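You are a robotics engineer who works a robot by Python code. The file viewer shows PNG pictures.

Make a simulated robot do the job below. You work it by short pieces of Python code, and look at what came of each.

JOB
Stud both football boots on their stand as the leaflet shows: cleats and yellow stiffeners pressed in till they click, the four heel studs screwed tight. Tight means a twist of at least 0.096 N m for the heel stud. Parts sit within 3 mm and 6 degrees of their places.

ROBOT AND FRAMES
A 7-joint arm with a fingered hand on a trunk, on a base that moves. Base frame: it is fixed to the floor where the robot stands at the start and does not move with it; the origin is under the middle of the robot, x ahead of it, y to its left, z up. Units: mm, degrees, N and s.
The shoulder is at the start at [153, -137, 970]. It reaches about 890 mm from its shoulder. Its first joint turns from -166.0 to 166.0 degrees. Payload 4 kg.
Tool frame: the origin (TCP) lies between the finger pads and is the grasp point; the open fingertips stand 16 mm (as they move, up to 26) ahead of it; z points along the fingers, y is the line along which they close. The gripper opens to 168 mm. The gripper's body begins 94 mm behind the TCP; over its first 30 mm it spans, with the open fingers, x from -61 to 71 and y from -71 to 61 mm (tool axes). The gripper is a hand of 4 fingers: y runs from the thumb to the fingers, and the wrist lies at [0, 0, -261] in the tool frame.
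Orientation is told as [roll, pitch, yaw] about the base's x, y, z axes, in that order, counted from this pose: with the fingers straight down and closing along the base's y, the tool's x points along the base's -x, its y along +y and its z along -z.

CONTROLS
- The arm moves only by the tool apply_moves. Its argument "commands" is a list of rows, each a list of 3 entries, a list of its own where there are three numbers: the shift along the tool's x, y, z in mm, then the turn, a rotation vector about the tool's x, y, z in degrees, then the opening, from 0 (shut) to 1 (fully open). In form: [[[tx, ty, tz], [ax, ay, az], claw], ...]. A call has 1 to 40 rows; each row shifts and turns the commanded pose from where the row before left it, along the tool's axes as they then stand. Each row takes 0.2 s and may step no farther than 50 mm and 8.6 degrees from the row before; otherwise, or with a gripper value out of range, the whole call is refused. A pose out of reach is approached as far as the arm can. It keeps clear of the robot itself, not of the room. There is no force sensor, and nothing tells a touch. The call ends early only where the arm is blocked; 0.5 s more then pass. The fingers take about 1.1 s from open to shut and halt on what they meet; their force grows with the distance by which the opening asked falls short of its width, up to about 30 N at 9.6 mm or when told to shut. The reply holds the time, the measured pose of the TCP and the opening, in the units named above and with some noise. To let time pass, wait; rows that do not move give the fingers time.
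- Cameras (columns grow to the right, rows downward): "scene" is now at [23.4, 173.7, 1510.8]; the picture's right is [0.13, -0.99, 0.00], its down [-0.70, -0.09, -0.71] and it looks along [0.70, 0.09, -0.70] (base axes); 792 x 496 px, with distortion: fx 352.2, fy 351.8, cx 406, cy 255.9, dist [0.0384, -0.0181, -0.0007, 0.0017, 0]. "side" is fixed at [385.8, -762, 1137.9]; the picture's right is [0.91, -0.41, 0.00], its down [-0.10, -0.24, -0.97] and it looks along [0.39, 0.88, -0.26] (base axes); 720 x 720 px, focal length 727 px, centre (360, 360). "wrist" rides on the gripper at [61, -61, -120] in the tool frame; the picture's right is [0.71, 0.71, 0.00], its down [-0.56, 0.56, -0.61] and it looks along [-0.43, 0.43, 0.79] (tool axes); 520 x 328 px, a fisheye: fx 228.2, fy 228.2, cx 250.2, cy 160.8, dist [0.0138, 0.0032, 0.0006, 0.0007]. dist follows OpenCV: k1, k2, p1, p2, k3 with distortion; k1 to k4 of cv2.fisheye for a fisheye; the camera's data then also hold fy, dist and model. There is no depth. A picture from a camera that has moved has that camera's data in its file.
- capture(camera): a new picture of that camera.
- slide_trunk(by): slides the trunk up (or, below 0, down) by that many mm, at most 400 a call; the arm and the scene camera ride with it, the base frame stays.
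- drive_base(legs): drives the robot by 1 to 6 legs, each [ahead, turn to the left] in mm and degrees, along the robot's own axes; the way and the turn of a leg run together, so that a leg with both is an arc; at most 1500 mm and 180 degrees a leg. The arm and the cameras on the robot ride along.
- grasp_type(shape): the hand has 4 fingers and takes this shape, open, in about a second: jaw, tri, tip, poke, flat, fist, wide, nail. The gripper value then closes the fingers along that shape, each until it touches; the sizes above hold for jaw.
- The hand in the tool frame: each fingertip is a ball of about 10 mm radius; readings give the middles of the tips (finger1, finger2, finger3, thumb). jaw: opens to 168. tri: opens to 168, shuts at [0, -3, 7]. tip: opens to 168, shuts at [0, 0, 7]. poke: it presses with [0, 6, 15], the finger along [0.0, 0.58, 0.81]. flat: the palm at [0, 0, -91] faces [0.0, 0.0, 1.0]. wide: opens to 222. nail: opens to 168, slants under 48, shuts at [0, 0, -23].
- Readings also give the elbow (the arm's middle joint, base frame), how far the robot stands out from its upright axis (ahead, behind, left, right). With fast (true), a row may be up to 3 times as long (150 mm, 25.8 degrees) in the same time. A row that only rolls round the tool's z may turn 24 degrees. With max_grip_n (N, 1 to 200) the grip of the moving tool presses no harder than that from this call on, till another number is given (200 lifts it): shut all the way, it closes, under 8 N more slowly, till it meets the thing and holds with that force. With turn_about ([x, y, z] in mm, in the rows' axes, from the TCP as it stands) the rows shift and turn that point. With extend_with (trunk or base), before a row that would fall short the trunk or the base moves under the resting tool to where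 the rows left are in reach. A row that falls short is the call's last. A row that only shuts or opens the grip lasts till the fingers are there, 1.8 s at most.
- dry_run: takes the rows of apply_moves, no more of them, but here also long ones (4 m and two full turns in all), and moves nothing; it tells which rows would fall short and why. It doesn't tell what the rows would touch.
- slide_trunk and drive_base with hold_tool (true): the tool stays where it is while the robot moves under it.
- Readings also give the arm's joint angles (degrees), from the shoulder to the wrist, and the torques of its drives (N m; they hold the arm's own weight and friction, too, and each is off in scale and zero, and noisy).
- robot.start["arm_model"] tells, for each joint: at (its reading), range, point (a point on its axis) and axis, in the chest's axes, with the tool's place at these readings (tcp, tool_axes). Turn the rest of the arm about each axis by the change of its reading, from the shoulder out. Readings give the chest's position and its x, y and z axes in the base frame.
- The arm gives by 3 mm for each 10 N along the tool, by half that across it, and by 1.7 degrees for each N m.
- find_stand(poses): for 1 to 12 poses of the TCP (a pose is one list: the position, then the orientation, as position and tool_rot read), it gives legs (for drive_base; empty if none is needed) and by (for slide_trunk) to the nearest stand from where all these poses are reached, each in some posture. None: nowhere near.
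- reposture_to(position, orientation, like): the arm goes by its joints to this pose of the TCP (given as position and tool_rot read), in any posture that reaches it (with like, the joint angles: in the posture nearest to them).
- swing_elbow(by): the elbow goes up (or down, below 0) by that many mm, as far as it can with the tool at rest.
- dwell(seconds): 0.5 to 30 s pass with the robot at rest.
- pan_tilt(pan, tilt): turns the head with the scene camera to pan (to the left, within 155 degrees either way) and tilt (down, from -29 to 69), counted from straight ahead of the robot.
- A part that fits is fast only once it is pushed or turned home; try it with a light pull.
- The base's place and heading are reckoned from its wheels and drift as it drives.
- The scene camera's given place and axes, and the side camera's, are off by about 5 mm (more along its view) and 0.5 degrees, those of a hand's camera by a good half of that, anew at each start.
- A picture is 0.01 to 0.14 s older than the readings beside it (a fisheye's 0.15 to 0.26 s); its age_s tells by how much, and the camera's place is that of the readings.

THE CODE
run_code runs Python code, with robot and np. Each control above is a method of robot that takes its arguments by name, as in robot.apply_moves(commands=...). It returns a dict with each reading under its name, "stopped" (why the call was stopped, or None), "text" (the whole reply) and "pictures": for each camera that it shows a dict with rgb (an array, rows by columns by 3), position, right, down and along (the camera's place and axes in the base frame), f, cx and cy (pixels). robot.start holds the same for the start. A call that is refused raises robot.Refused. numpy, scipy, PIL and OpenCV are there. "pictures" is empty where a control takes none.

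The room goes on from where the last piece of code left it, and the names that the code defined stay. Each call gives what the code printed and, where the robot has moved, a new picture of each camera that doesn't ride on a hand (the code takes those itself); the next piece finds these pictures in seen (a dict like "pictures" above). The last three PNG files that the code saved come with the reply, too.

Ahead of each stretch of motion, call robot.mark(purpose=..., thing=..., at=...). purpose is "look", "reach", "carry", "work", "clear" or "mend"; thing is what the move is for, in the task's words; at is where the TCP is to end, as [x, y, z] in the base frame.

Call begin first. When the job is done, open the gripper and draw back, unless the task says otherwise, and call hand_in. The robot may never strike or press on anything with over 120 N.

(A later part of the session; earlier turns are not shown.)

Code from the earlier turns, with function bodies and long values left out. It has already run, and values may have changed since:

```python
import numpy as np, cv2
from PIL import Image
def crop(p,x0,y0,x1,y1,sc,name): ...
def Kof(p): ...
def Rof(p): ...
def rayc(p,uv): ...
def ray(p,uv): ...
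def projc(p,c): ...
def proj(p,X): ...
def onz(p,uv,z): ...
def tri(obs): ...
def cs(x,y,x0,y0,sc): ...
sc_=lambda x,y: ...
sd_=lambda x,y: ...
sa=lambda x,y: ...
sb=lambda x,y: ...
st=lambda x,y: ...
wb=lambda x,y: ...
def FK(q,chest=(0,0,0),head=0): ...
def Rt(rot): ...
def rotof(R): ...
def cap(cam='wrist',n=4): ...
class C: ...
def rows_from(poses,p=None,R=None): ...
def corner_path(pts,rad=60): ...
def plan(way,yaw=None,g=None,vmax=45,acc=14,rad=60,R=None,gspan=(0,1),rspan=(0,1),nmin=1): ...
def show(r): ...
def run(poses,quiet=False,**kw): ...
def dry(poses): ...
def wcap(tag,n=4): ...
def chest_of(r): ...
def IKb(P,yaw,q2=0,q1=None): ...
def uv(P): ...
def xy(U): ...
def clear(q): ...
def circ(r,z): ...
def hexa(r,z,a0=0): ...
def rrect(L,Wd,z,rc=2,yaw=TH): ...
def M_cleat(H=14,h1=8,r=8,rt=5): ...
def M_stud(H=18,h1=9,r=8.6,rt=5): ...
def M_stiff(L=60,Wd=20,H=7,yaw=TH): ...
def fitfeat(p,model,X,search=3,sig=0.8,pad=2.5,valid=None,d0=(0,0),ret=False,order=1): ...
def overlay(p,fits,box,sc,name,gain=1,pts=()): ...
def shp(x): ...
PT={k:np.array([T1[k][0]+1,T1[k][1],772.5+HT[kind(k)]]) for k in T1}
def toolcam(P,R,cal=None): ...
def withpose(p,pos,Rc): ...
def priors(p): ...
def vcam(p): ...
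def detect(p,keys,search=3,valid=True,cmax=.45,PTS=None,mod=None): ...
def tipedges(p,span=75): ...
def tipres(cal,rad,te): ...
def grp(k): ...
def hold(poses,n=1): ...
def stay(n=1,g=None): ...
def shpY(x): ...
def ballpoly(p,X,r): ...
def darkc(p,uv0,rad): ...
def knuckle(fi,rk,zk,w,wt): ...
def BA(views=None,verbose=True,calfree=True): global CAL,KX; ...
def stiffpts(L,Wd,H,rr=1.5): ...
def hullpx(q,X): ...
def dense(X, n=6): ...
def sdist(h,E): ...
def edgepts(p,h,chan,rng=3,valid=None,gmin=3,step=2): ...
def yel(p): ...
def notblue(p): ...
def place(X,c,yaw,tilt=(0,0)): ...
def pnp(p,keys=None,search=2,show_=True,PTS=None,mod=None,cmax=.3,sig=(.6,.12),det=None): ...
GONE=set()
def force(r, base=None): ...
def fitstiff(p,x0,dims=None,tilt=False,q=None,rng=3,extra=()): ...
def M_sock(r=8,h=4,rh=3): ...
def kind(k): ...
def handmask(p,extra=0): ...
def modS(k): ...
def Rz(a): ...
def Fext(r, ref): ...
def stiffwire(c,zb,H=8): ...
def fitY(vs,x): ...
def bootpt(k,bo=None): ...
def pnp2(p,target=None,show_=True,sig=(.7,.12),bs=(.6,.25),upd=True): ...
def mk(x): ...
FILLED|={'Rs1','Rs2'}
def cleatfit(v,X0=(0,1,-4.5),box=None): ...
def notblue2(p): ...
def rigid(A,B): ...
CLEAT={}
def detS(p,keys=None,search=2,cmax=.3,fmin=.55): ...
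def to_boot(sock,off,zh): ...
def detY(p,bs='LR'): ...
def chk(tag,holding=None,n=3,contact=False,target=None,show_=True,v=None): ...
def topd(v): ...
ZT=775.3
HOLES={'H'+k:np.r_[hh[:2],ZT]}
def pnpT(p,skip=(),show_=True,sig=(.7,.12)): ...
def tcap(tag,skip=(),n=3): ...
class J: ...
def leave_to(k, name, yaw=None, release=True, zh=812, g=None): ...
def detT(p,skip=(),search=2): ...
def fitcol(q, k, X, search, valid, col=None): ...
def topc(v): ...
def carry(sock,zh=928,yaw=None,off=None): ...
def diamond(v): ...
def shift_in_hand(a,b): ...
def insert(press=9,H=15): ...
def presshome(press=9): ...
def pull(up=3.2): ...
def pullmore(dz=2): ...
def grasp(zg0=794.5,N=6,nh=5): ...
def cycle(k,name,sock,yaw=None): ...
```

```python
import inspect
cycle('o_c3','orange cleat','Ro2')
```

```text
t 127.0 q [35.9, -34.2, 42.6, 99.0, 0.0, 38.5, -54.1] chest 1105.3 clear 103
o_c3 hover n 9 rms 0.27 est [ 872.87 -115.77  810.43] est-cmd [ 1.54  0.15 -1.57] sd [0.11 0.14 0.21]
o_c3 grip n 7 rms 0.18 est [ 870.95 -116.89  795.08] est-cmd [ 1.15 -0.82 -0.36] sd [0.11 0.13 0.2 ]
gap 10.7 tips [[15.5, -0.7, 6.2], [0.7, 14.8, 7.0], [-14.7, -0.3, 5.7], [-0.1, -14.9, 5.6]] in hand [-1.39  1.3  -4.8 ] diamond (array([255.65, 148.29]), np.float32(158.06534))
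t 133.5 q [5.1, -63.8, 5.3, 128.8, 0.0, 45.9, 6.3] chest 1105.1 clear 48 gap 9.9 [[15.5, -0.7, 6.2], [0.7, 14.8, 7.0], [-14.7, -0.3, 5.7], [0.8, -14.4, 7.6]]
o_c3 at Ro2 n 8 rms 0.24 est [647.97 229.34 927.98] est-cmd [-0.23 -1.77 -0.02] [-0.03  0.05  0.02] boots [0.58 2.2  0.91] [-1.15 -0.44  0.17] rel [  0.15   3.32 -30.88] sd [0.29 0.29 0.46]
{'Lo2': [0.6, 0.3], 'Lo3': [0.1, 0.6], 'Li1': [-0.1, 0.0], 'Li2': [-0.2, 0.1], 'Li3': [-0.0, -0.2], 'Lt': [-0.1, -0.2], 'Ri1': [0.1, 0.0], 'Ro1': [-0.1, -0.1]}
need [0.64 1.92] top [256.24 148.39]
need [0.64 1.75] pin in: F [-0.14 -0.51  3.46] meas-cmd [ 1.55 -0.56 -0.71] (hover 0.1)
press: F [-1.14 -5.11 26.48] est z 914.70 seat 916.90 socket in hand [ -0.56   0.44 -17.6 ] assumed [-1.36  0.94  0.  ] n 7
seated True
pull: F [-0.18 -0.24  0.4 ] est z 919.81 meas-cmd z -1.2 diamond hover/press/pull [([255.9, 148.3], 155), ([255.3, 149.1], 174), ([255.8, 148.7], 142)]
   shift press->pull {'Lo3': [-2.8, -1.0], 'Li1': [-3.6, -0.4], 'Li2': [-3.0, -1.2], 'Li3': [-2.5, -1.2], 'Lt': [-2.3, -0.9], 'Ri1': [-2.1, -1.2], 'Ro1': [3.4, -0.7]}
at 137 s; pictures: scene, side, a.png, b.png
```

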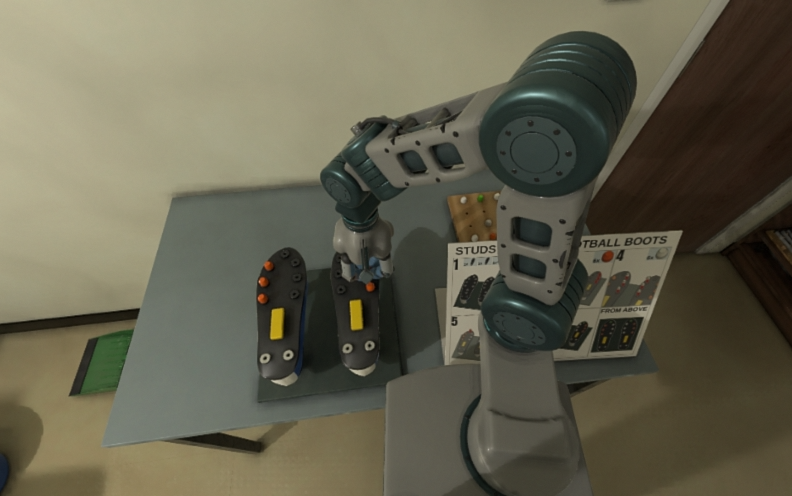

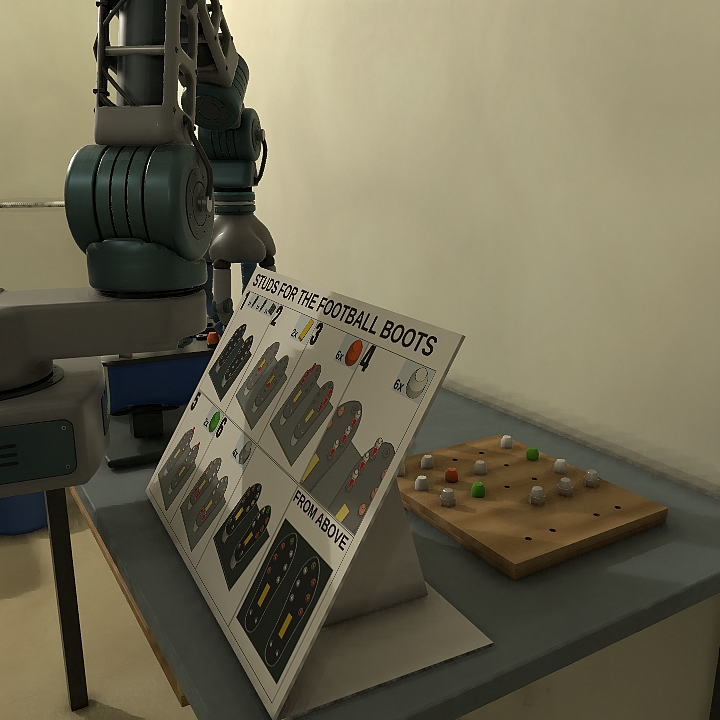

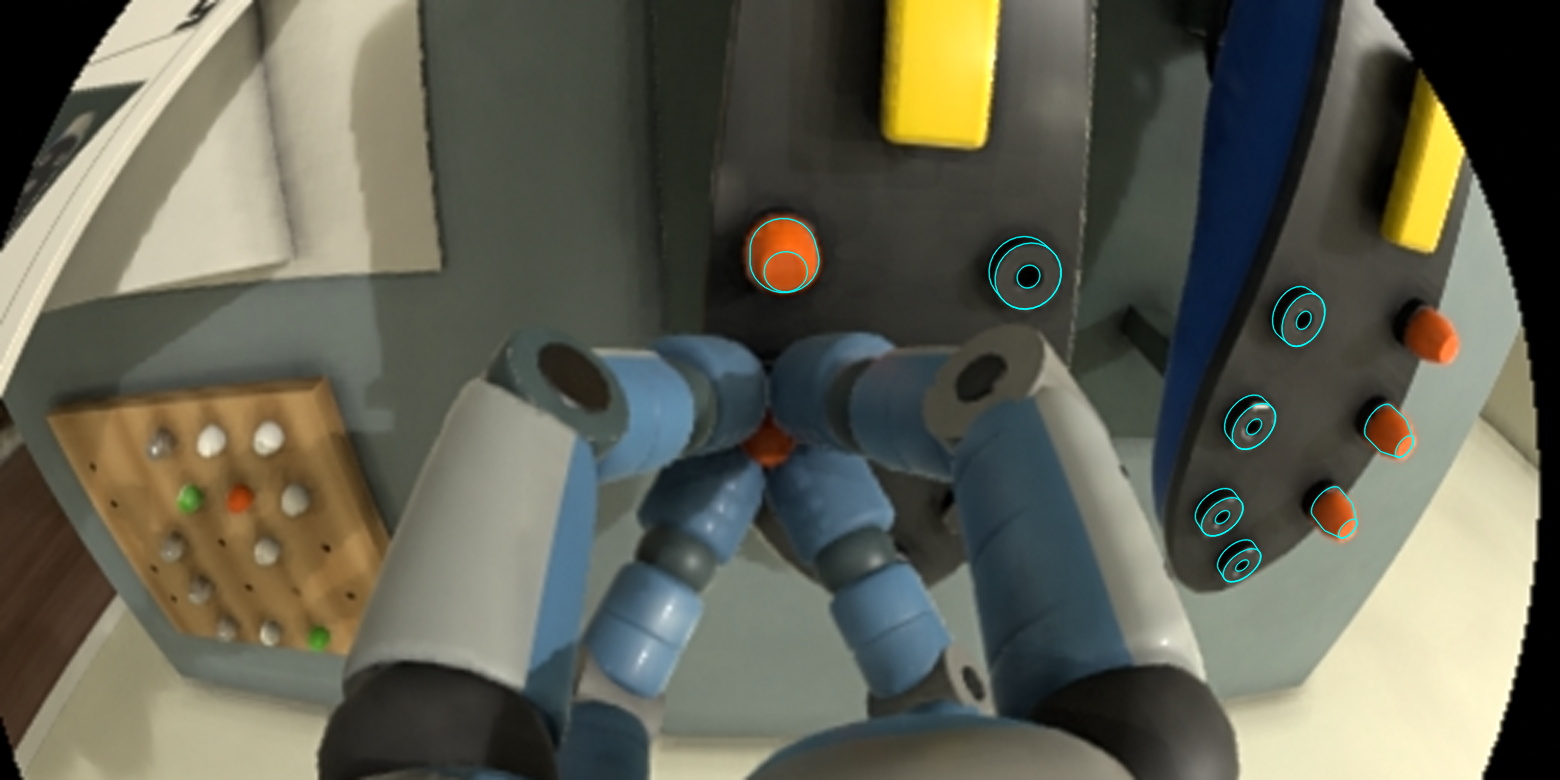

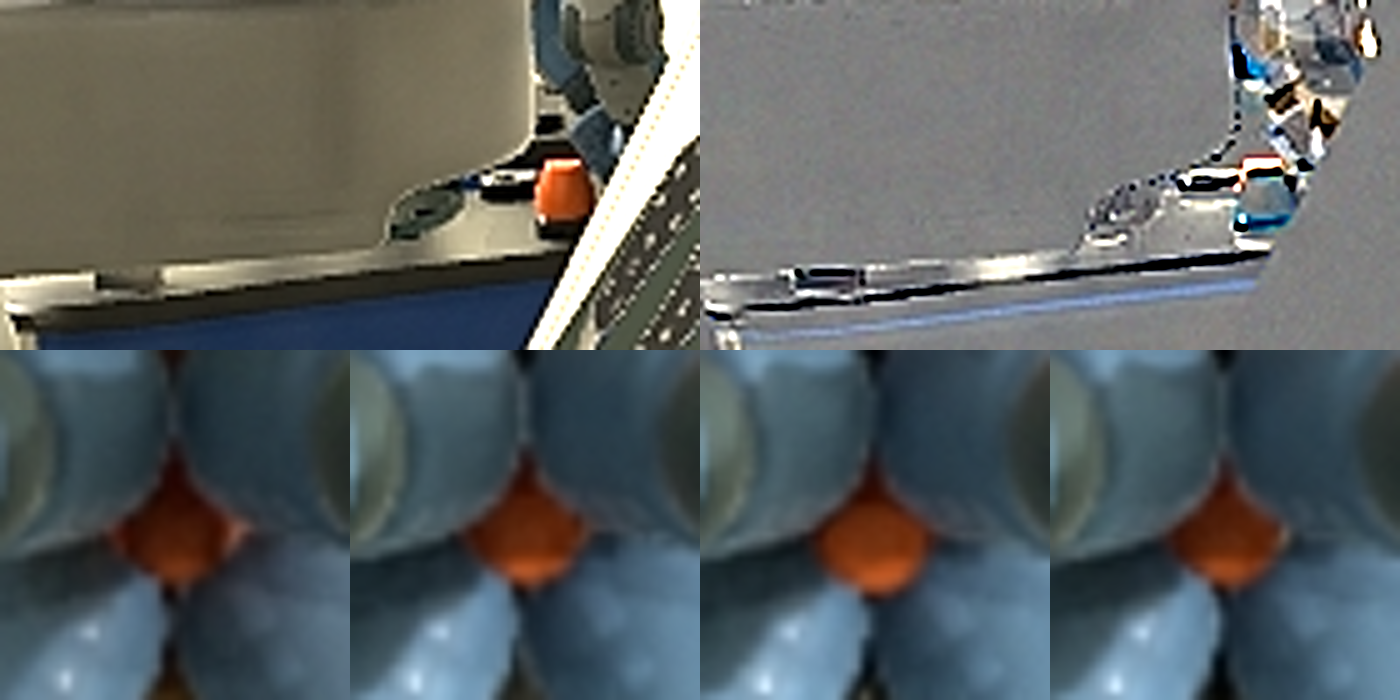

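```python
cycle('o_d2','orange cleat','Ro3')
```

```text
t 141.6 q [35.9, -40.5, 35.0, 113.8, 0.0, 31.3, -47.8] chest 1102.7 clear 77
o_d2 hover n 8 rms 0.25 est [821.45 -74.48 810.84] est-cmd [ 0.4  -0.19 -1.16] sd [0.16 0.15 0.3 ]
o_d2 grip n 6 rms 0.35 est [821.95 -74.24 794.72] est-cmd [ 1.3  -0.13 -0.47] sd [0.17 0.14 0.31]
gap 13.4 tips [[15.0, -0.2, 5.6], [0.4, 14.2, 6.4], [-13.8, 0.3, 5.5], [0.5, -15.6, 6.3]] in hand [-1.78 -0.3  -4.38] diamond (array([255.92, 147.2 ]), np.float32(161.13599))
t 147.4 q [2.2, -55.7, 9.9, 122.8, 0.0, 47.4, 1.0] chest 1102.7 clear 66 gap 13.9 [[15.0, -0.2, 5.6], [0.4, 14.2, 6.4], [-13.8, 0.3, 5.5], [0.5, -15.6, 6.3]]
o_d2 at Ro3 n 9 rms 0.47 est [685.35 242.5  926.73] est-cmd [ 0.36 -1.78 -1.27] [-0.05  0.01  0.04] boots [0.31 2.18 0.96] [-0.92 -0.29  0.07] rel [ -1.29   2.68 -29.63] sd [0.16 0.25 0.4 ]
{'Lo3': [0.1, 0.7], 'Li1': [-0.0, -0.0], 'Li2': [-0.0, -0.0], 'Li3': [0.1, -0.0], 'Lt': [-0.1, -0.1], 'Ri1': [-0.1, 0.0], 'Ri2': [-0.1, 0.0], 'Ro1': [-0.5, -0.0], 'Ro2': [1.8, -0.2]}
need [-0.15  1.79] top [255.77 147.29]
need [-0.32  1.94] pin in: F [-0.17 -0.25  0.7 ] meas-cmd [-0.37 -0.92 -0.77] (hover -1.0)
press: F [ 1.29 -2.92 19.39] est z 915.20 seat 916.48 socket in hand [ -1.06   0.45 -18.1 ] assumed [-1.22 -0.02  0.  ] n 9
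seated True
pull: F [ 0.35  0.35 -1.53] est z 918.99 meas-cmd z 1.8 diamond hover/press/pull [([255.6, 147.4], 146), ([255.1, 148.5], 172), ([255.5, 147.5], 141)]
   shift press->pull {'Lo3': [-4.9, -1.4], 'Li1': [-5.9, -0.5], 'Li2': [-5.3, -1.1], 'Li3': [-4.7, -1.5], 'Lt': [-4.2, -1.6], 'Ri1': [-2.3, -0.8], 'Ri2': [-2.1, -2.3], 'Ro1': [-0.7, -1.5], 'Ro2': [-2.1, -2.3]}
at 151 s; pictures: scene, side, a.png, b.png
```

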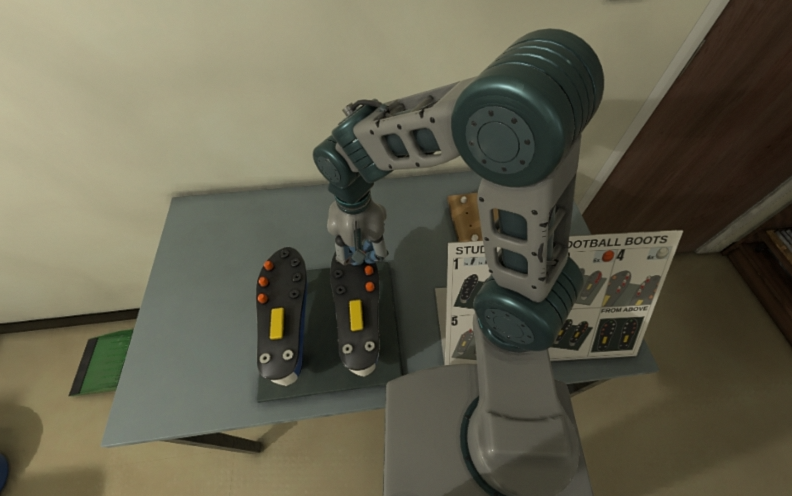

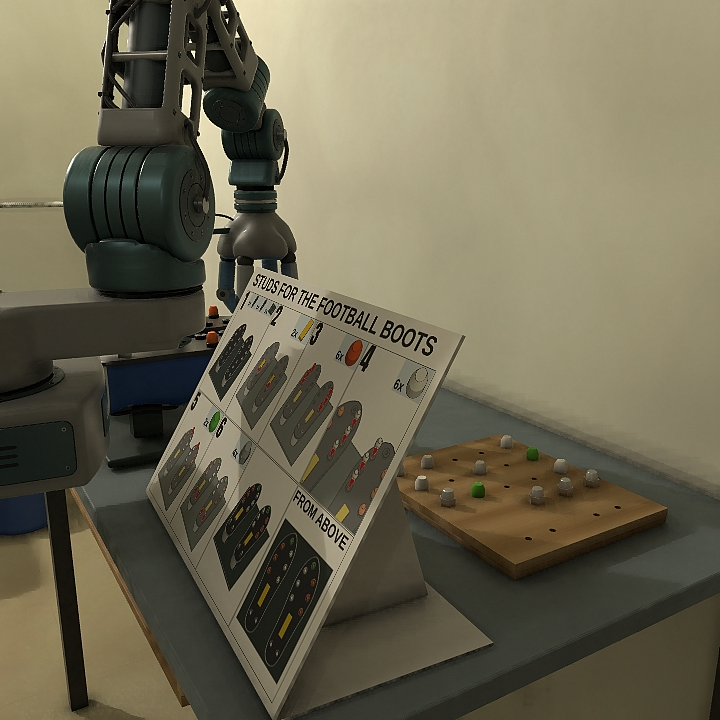

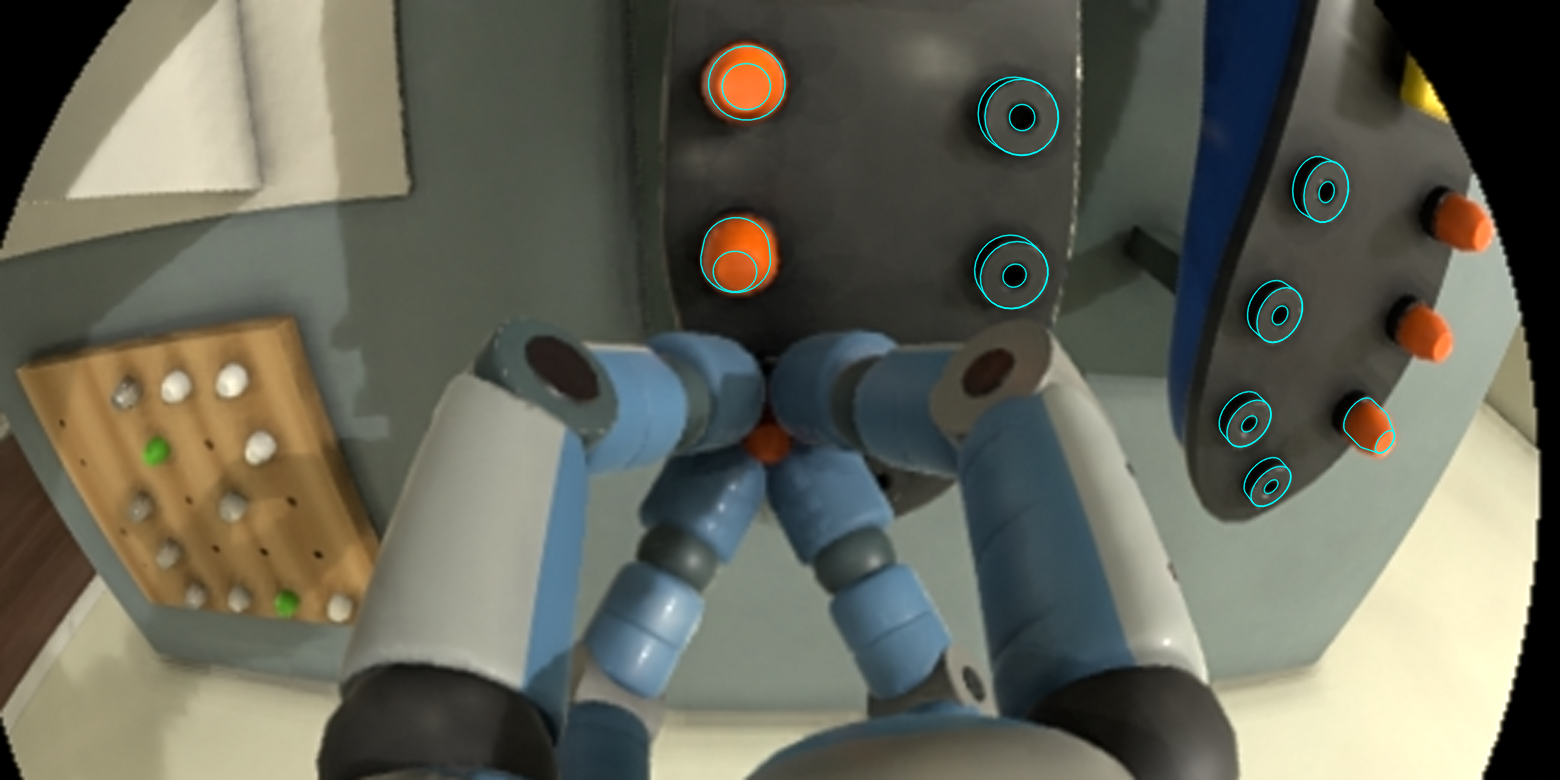

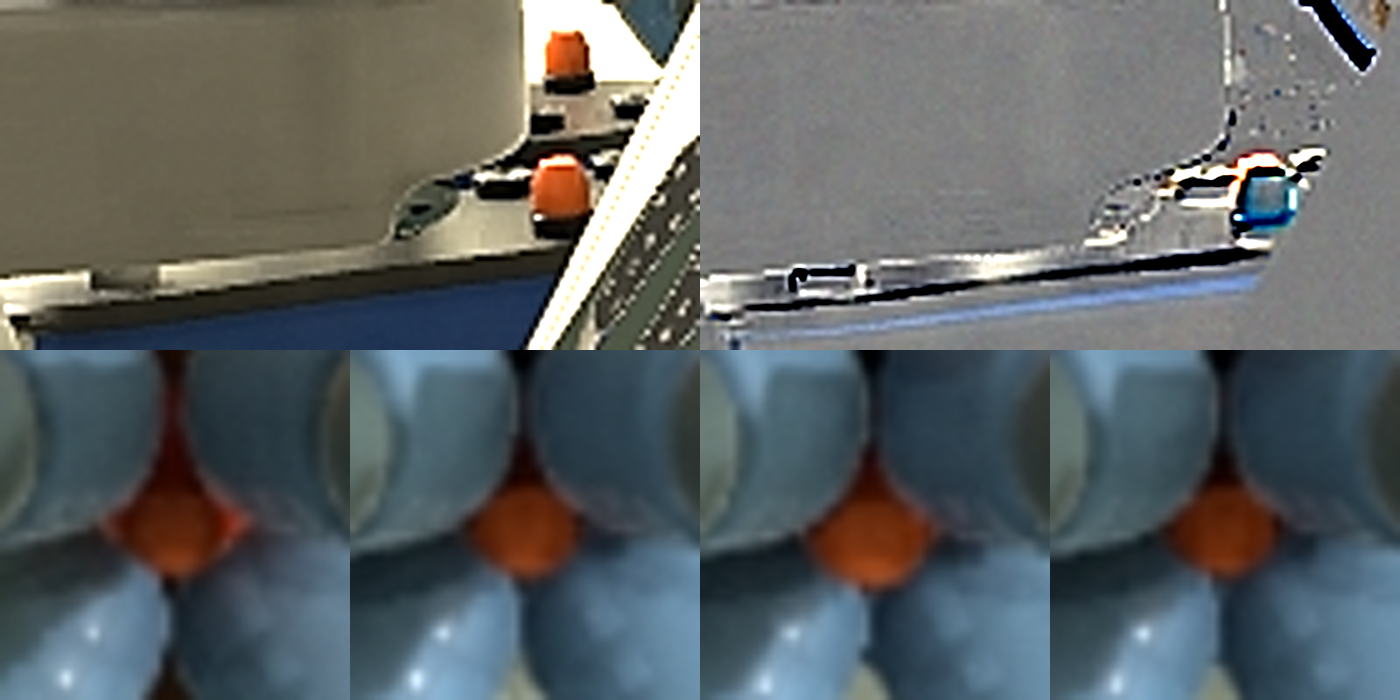

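```python
v=leave_to('w_a1','white cleat');d=J.X-v['est'][0]
assert len(v['obs'])>=2 and np.linalg.norm(d[:2])<3.5,(d,v['res'])
grasp();assert 7<C.last['finger_gap']<15
carry('Li3');print(diamond(J.G),diamond(J.bv),shift_in_hand(J.G,J.bv))
```

```text
t 155.0 q [20.7, -27.4, 51.9, 80.4, 0.0, 47.8, -45.7] chest 1105.5 clear 81
w_a1 hover n 6 rms 0.36 est [945.9  -10.36 812.05] est-cmd [ 0.47 -0.55  0.05] sd [0.22 0.21 0.45]
w_a1 grip n 5 rms 0.47 est [944.97  -9.54 794.94] est-cmd [ 0.02 -0.29  0.47] sd [0.26 0.22 0.4 ]
gap 11.7 tips [[14.3, -0.2, 6.5], [-0.6, 16.1, 5.5], [-14.2, 0.3, 6.3], [-0.2, -14.4, 5.8]] in hand [-0.58  0.37 -4.63] diamond (array([255.64, 148.21]), np.float32(201.77354))
t 161.4 q [-12.8, -50.9, 25.6, 99.5, 0.0, 54.9, 11.2] chest 1105.2 clear 64 gap 11.7 [[14.3, -0.2, 6.5], [-0.6, 16.1, 5.5], [-14.2, 0.3, 6.3], [-0.2, -14.4, 5.8]]
w_a1 at Li3 n 9 rms 0.23 est [672.8  391.66 929.07] est-cmd [ 0.28 -0.92  1.07] [-0.02  0.04  0.1 ] boots [0.63 1.7  1.  ] [-1.52  0.33  0.1 ] rel [ -0.41   1.29 -31.97] sd [0.16 0.23 0.34]
{'Lo1': [0.1, 0.2], 'Lo2': [-0.2, -0.4], 'Li1': [0.2, -0.2], 'Li2': [-0.1, 0.3], 'Ri1': [-0.1, 0.1], 'Ri2': [-0.2, 0.2], 'Ro2': [0.2, -0.3], 'Ro3': [0.3, -0.1], 'Rt': [0.3, -0.2]}
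need [0.05 0.51] top [255.71 148.1 ]
(array([255.64, 148.21]), np.float32(201.77354)) (array([255.69, 148.43]), np.float32(178.73209)) [0.1  0.14 0.  ]
at 161 s; pictures: scene, side, b.png, a.png
```

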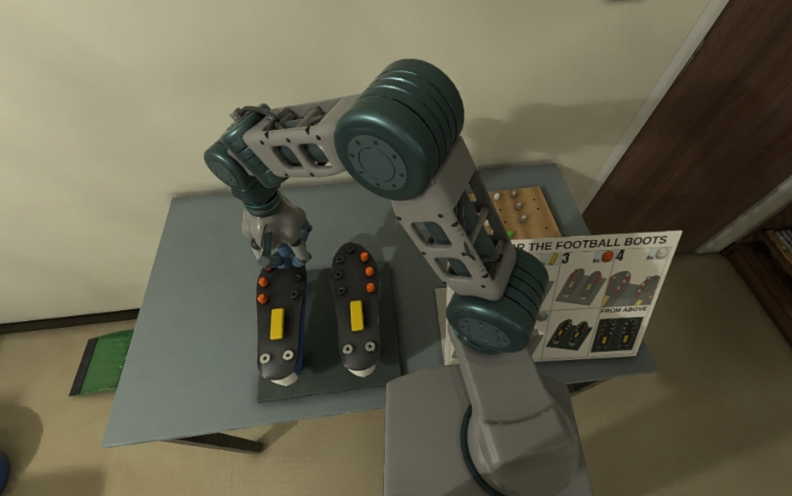

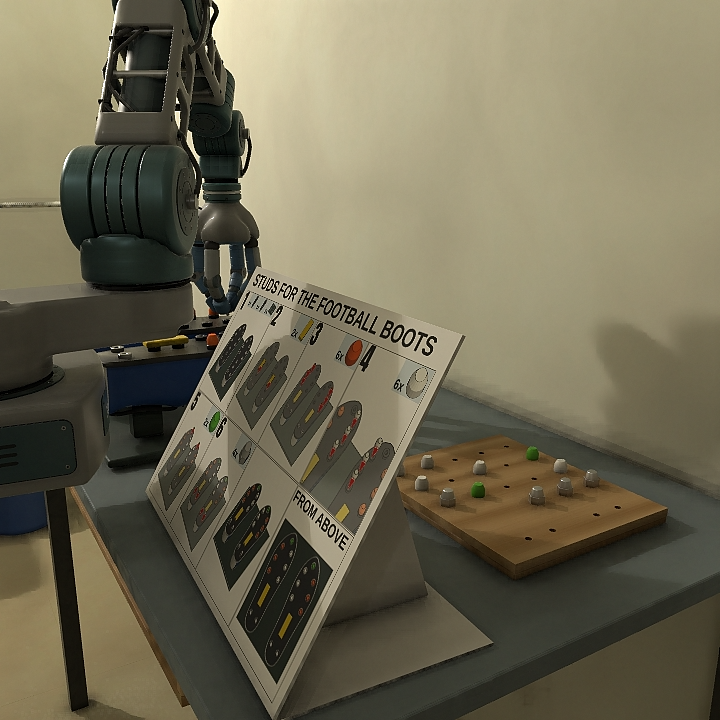

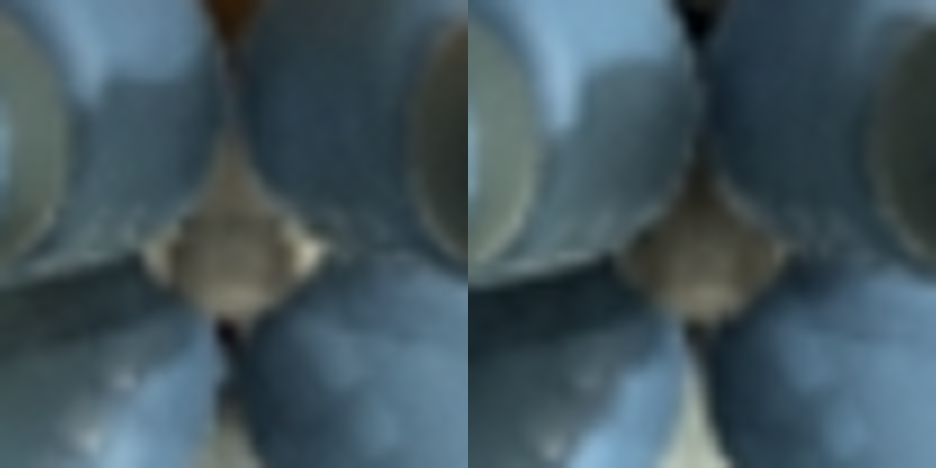

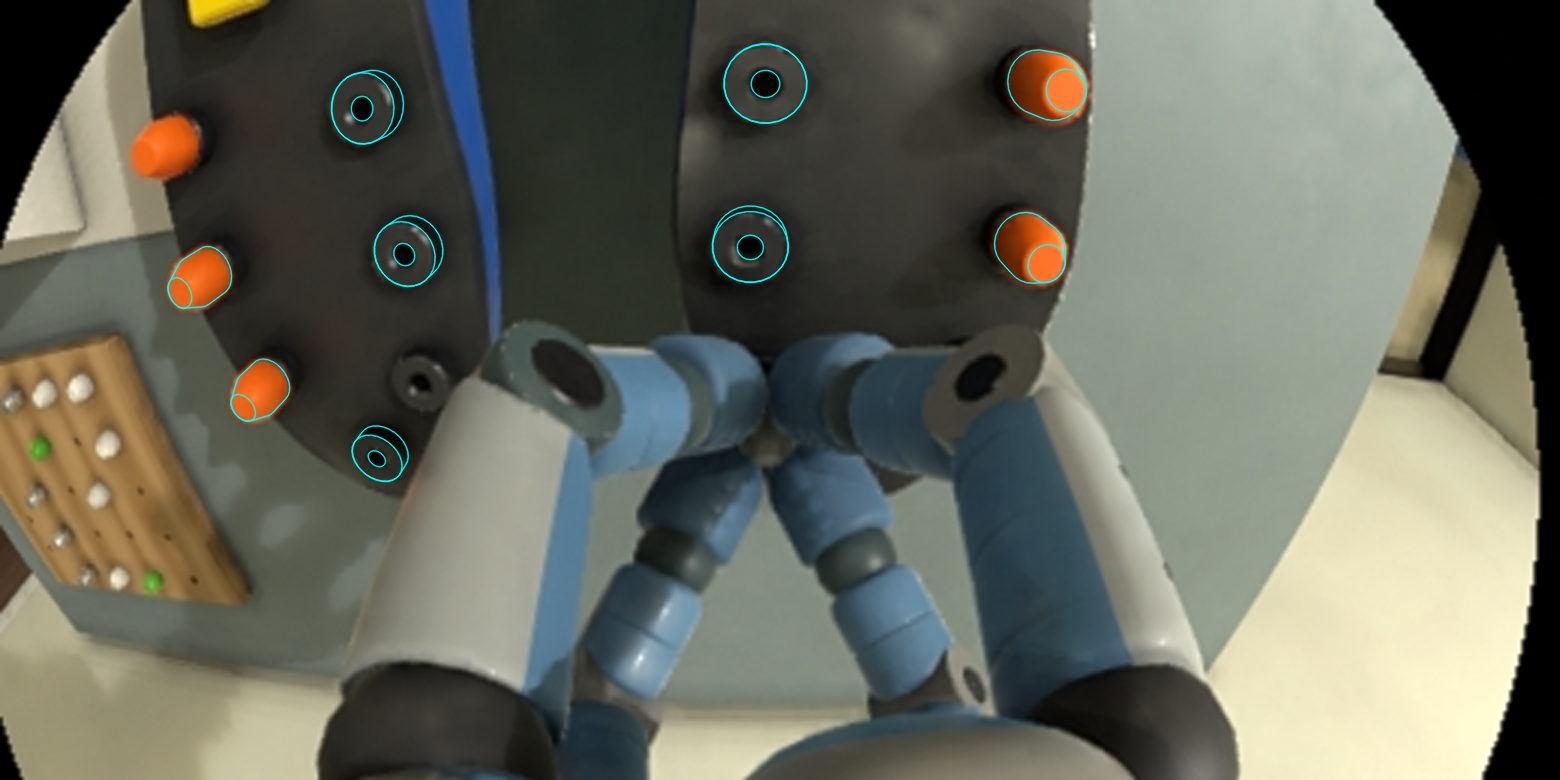

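```python
ok=insert();print('seated',ok)
if ok: pull()
```

```text
need [-0.12  0.45] pin in: F [-0.43 -0.73  2.34] meas-cmd [-0.7  -0.24  2.32] (hover 1.6)
press: F [-0.34 -2.46 20.53] est z 915.66 seat 916.73 socket in hand [ -0.36   0.79 -18.56] assumed [-0.74  0.48  0.  ] n 9
seated True
pull: F [-0.78 -0.47 -1.06] est z 918.81 meas-cmd z -0.9 diamond hover/press/pull [([255.7, 148.4], 178), ([255.0, 149.5], 199), ([256.1, 148.4], 164)]
   shift press->pull {'Lo1': [-2.0, -0.4], 'Lo2': [-1.3, -1.7], 'Li1': [1.0, -0.5], 'Li2': [0.7, -1.2], 'Ri1': [3.2, -0.7], 'Ri2': [2.0, -1.9], 'Ri3': [2.0, -2.5], 'Ro3': [2.5, -2.7], 'Rt': [2.0, -2.5]}
at 165 s; pictures: scene, side, b.png
```

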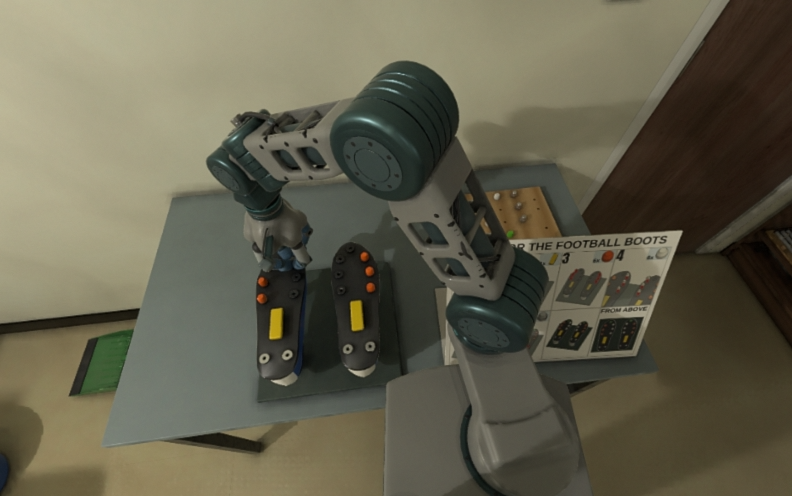

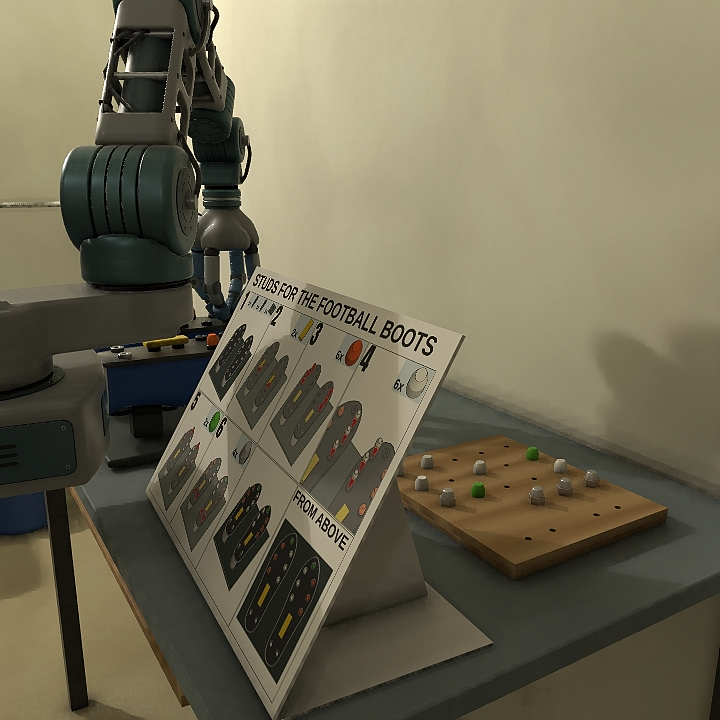

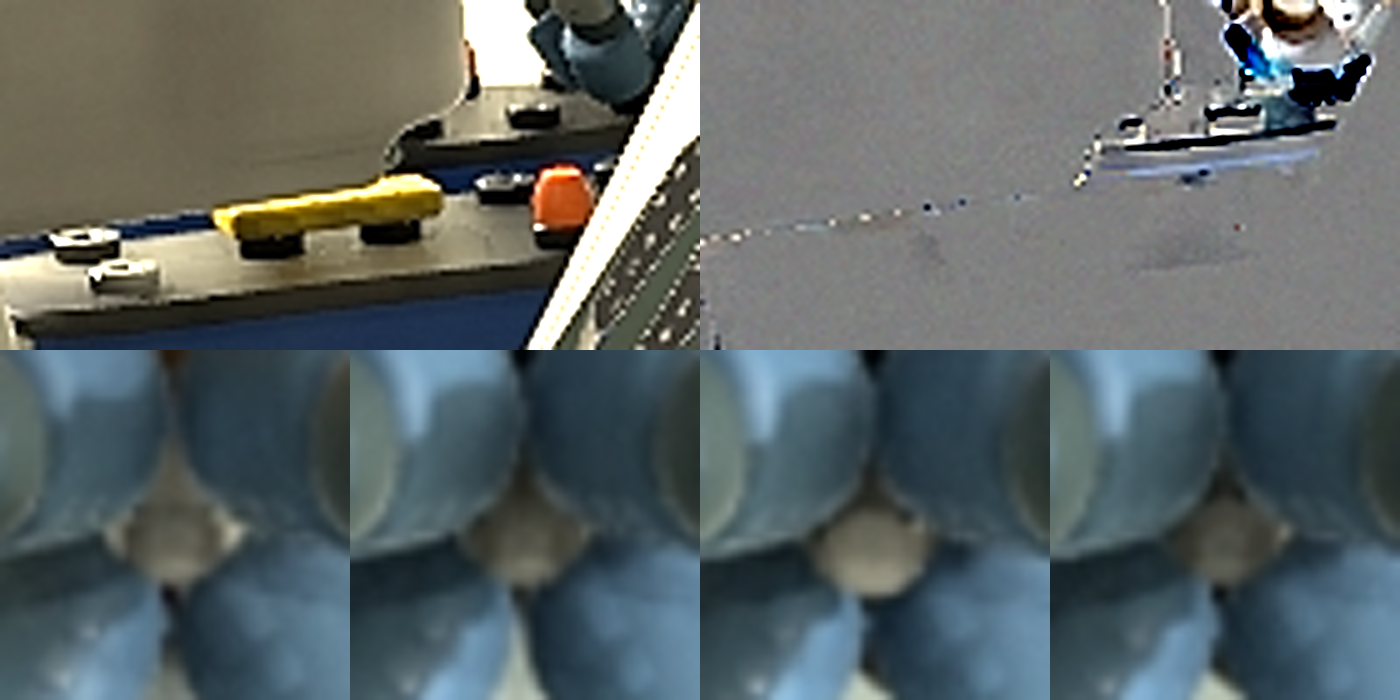

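```python
cycle('w_a3','white cleat','Li2')
```

```text
t 170.0 q [25.6, -22.3, 55.0, 73.9, 0.0, 51.0, -55.8] chest 1104.3 clear 87
w_a3 hover n 5 rms 0.33 est [ 958.51 -106.43  812.13] est-cmd [ 0.68 -1.53  0.13] sd [0.18 0.2  0.32]
w_a3 grip n 6 rms 0.54 est [ 958.22 -104.82  796.21] est-cmd [ 1.07 -1.45  1.79] sd [0.17 0.19 0.33]
gap 9.4 tips [[14.6, -0.4, 6.5], [0.2, 14.8, 7.4], [-13.5, -0.1, 7.3], [-0.1, -13.4, 6.4]] in hand [-1.36 -0.   -5.84] diamond (array([256.76, 147.82]), np.float32(186.02652))
t 177.3 q [-13.7, -53.5, 21.3, 106.4, 0.0, 52.3, 14.9] chest 1105.1 clear 64 gap 8.8 [[14.6, -0.4, 6.5], [0.2, 14.8, 7.4], [-13.2, 0.5, 6.7], [-0.1, -13.4, 6.4]]
w_a3 at Li2 n 6 rms 0.34 est [639.36 383.31 928.63] est-cmd [2.18 0.34 0.63] [ 0.04 -0.03  0.12] boots [0.44 2.23 0.97] [-1.89 -0.07  0.12] rel [ -3.26   1.04 -31.53] sd [0.23 0.3  0.46]
{'Lo1': [0.8, 0.0], 'Li1': [-0.4, 0.1], 'Ri1': [-0.1, 0.3], 'Ro1': [-0.1, -0.5], 'Ro2': [0.4, -0.2], 'Ro3': [0.3, 0.1]}
need [-2.38  0.17] top [256.62 147.55]
need [-2.26  0.21] pin in: F [-0.15 -0.53  1.48] meas-cmd [ 0.68 -0.68  1.3 ] (hover -0.5)
press: F [ 0.06 -4.59 21.14] est z 918.16 seat 917.94 socket in hand [ -0.63   1.42 -21.06] assumed [-1.3   0.04  0.  ] n 6
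seated True
pull: F [-0.49  0.09 -1.67] est z 920.71 meas-cmd z -0.6 diamond hover/press/pull [([256.7, 147.7], 152), ([256.0, 148.8], 168), ([256.5, 147.5], 148)]
   shift press->pull {'Lo1': [-0.1, -1.5], 'Li1': [0.3, -1.1], 'Ri1': [1.4, -1.0], 'Ro1': [2.9, -2.2], 'Ro2': [1.9, -2.5], 'Ro3': [0.9, -2.7]}
at 181 s; pictures: scene, side, a.png, b.png
```

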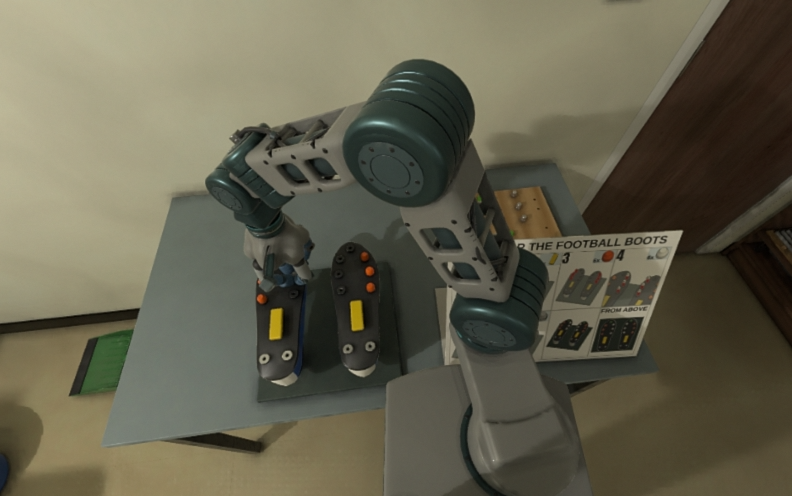

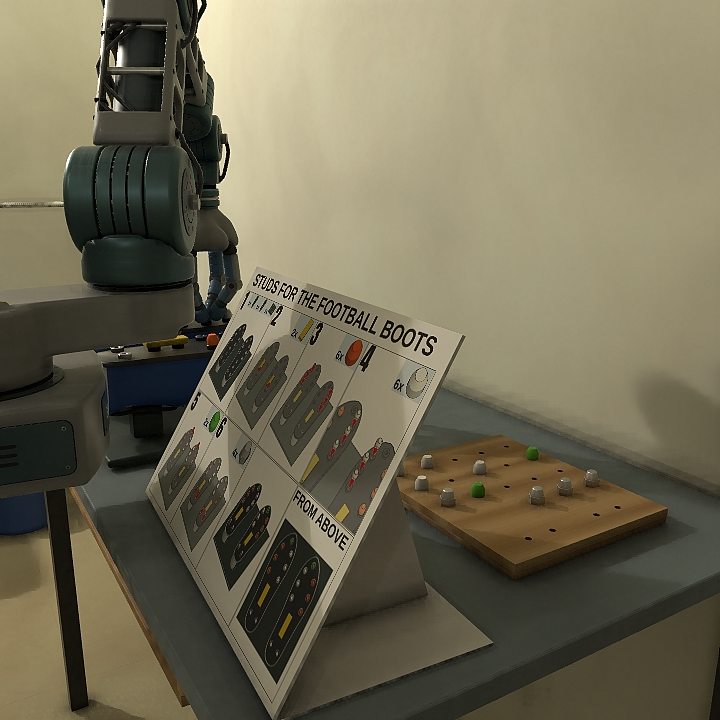

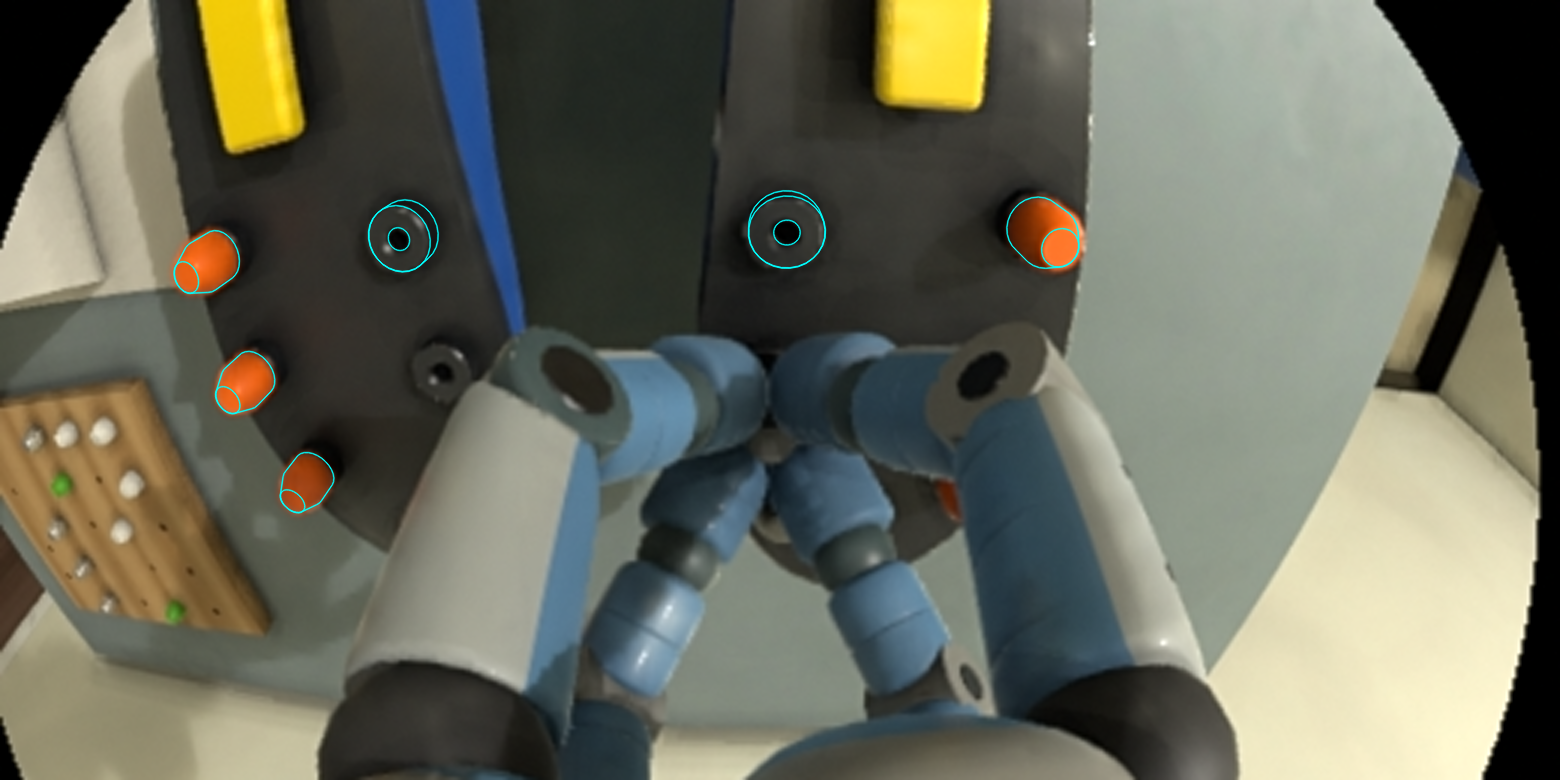

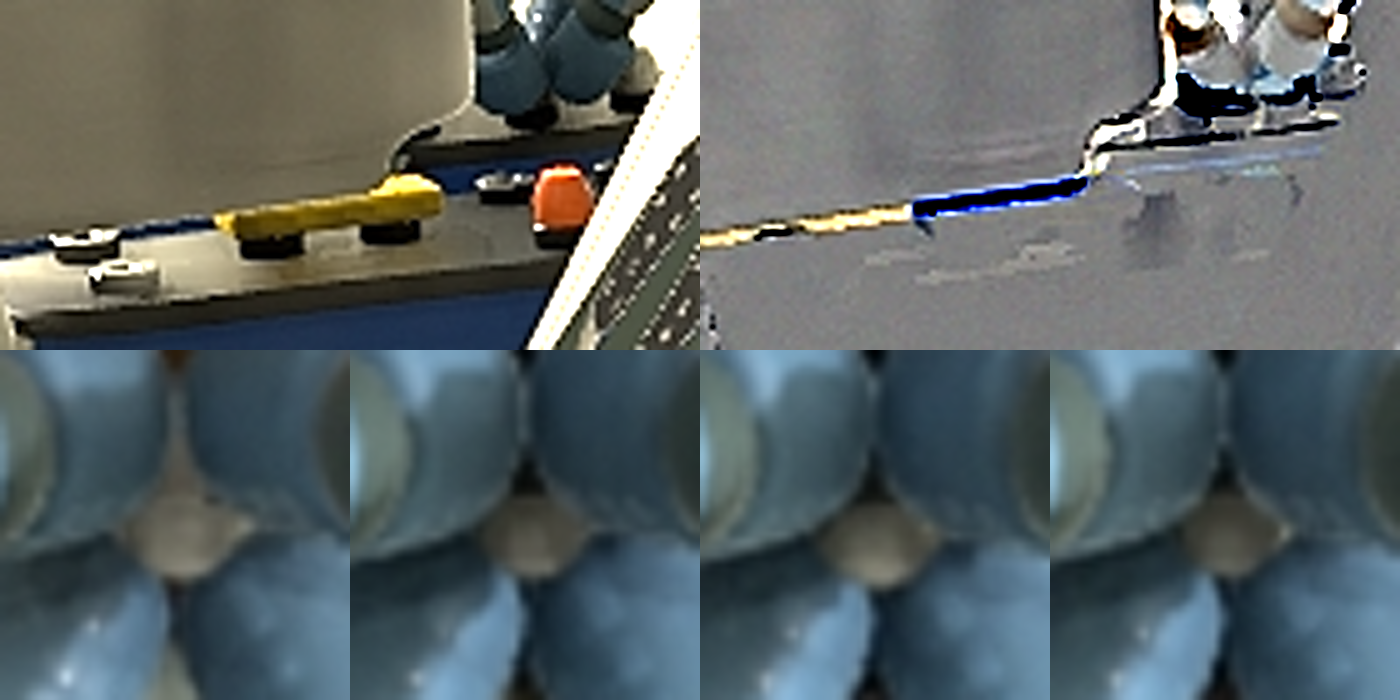

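```python
pullmore(2)
```

```text
pull: F [-0.98  0.05 -2.33] est z 921.52 meas-cmd z -1.1 (array([256.41, 147.36]), np.float32(143.52711)) 9.0
   shift {'Lo1': [-0.2, -0.8], 'Li1': [-0.2, -0.4], 'Ri1': [1.1, -0.7], 'Ro1': [1.5, -0.7], 'Ro2': [1.0, -0.9], 'Ro3': [0.8, -0.4]}
at 182 s; pictures: scene, side, b.png
```

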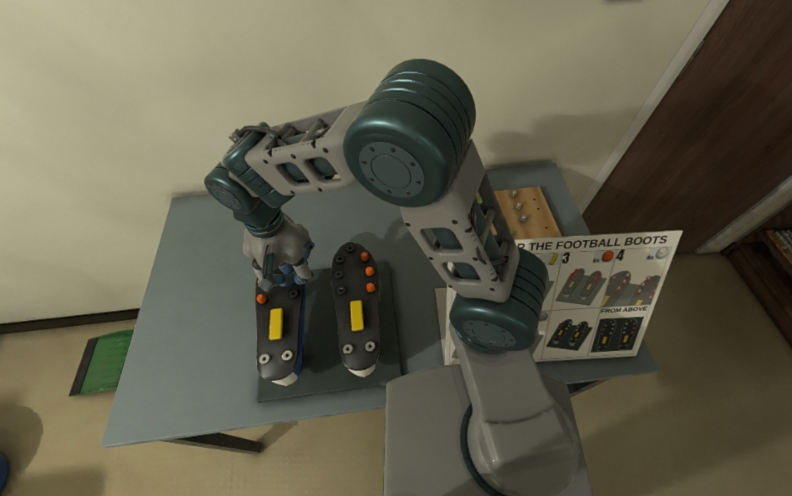

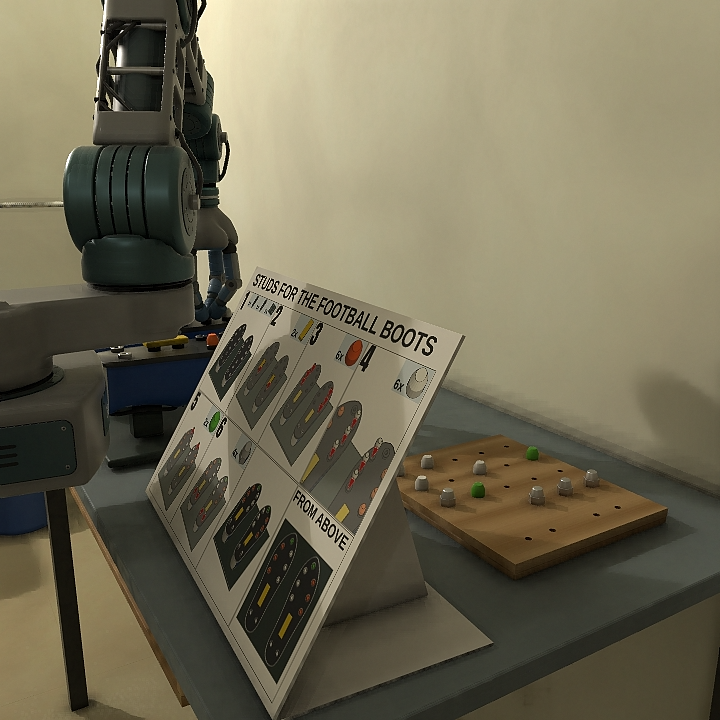

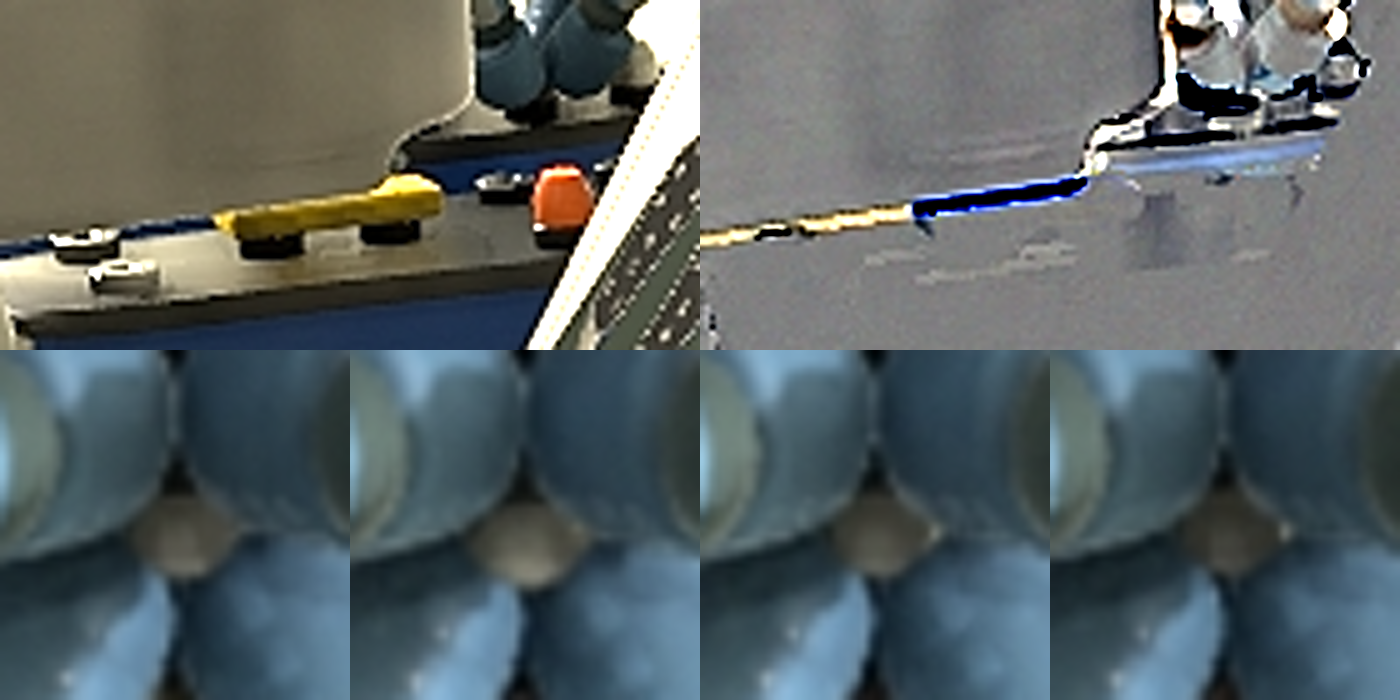

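```python
cycle('w_c2','white cleat','Li1')
```

```text
t 186.7 q [29.9, -32.9, 40.1, 103.7, 0.0, 36.3, -49.4] chest 1105.1 clear 93
w_c2 hover n 9 rms 0.39 est [867.27 -68.88 811.25] est-cmd [ 3.17 -0.12 -0.75] sd [0.14 0.16 0.26]
w_c2 grip n 9 rms 0.29 est [863.77 -69.1  795.04] est-cmd [ 2.84 -0.47  0.09] sd [0.12 0.1  0.21]
gap 9.9 tips [[13.5, 0.7, 7.0], [-0.3, 14.0, 6.7], [-13.9, 0.4, 5.9], [-0.2, -13.8, 7.0]] in hand [-1.06  0.78 -4.68] diamond (array([254.82, 148.  ]), np.float32(182.2262))
t 193.4 q [-13.6, -59.4, 18.3, 110.9, 0.0, 50.9, 20.6] chest 1105.2 clear 64 gap 9.9 [[13.5, 0.7, 7.0], [-0.3, 14.0, 6.7], [-13.9, 0.4, 5.9], [1.2, -14.1, 6.4]]
w_c2 at Li1 n 7 rms 0.38 est [599.18 380.88 927.92] est-cmd [ 0.75 -1.07 -0.08] [-0.09 -0.03  0.03] boots [0.4  2.44 0.82] [-1.93 -0.14  0.2 ] rel [ -1.38   2.34 -30.82] sd [0.26 0.24 0.39]
{'Li3': [0.2, -0.3], 'Ri1': [-0.4, 0.1], 'Ro1': [0.1, -0.2], 'Ro2': [-0.5, 1.1], 'Ro3': [0.2, 0.1], 'LY': [-0.2, 0.1], 'RY': [0.3, -0.3]}
need [-0.86  1.26] top [255.4  147.45]
need [-0.7   0.98] pin in: F [-0.57 -0.75  1.8 ] meas-cmd [-0.63 -0.94  0.96] (hover 0.0)
press: F [-2.62 -4.6  22.07] est z 916.30 seat 916.78 socket in hand [ -0.48   0.38 -19.2 ] assumed [-1.38  0.65  0.  ] n 8
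seated True
pull: F [-1.67 -0.2  -3.  ] est z 919.29 meas-cmd z -0.2 diamond hover/press/pull [([255.3, 147.8], 157), ([254.7, 148.6], 188), ([255.4, 146.9], 137)]
   shift press->pull {'Li3': [-0.5, -2.1], 'Lt': [-1.0, -2.1], 'Ri1': [2.1, -3.7], 'Ro1': [2.1, -3.4], 'Ro2': [1.0, -1.8], 'Ro3': [1.0, -3.3], 'LY': [0.2, -0.8], 'RY': [3.0, -2.8]}
at 197 s; pictures: scene, side, a.png, b.png
```

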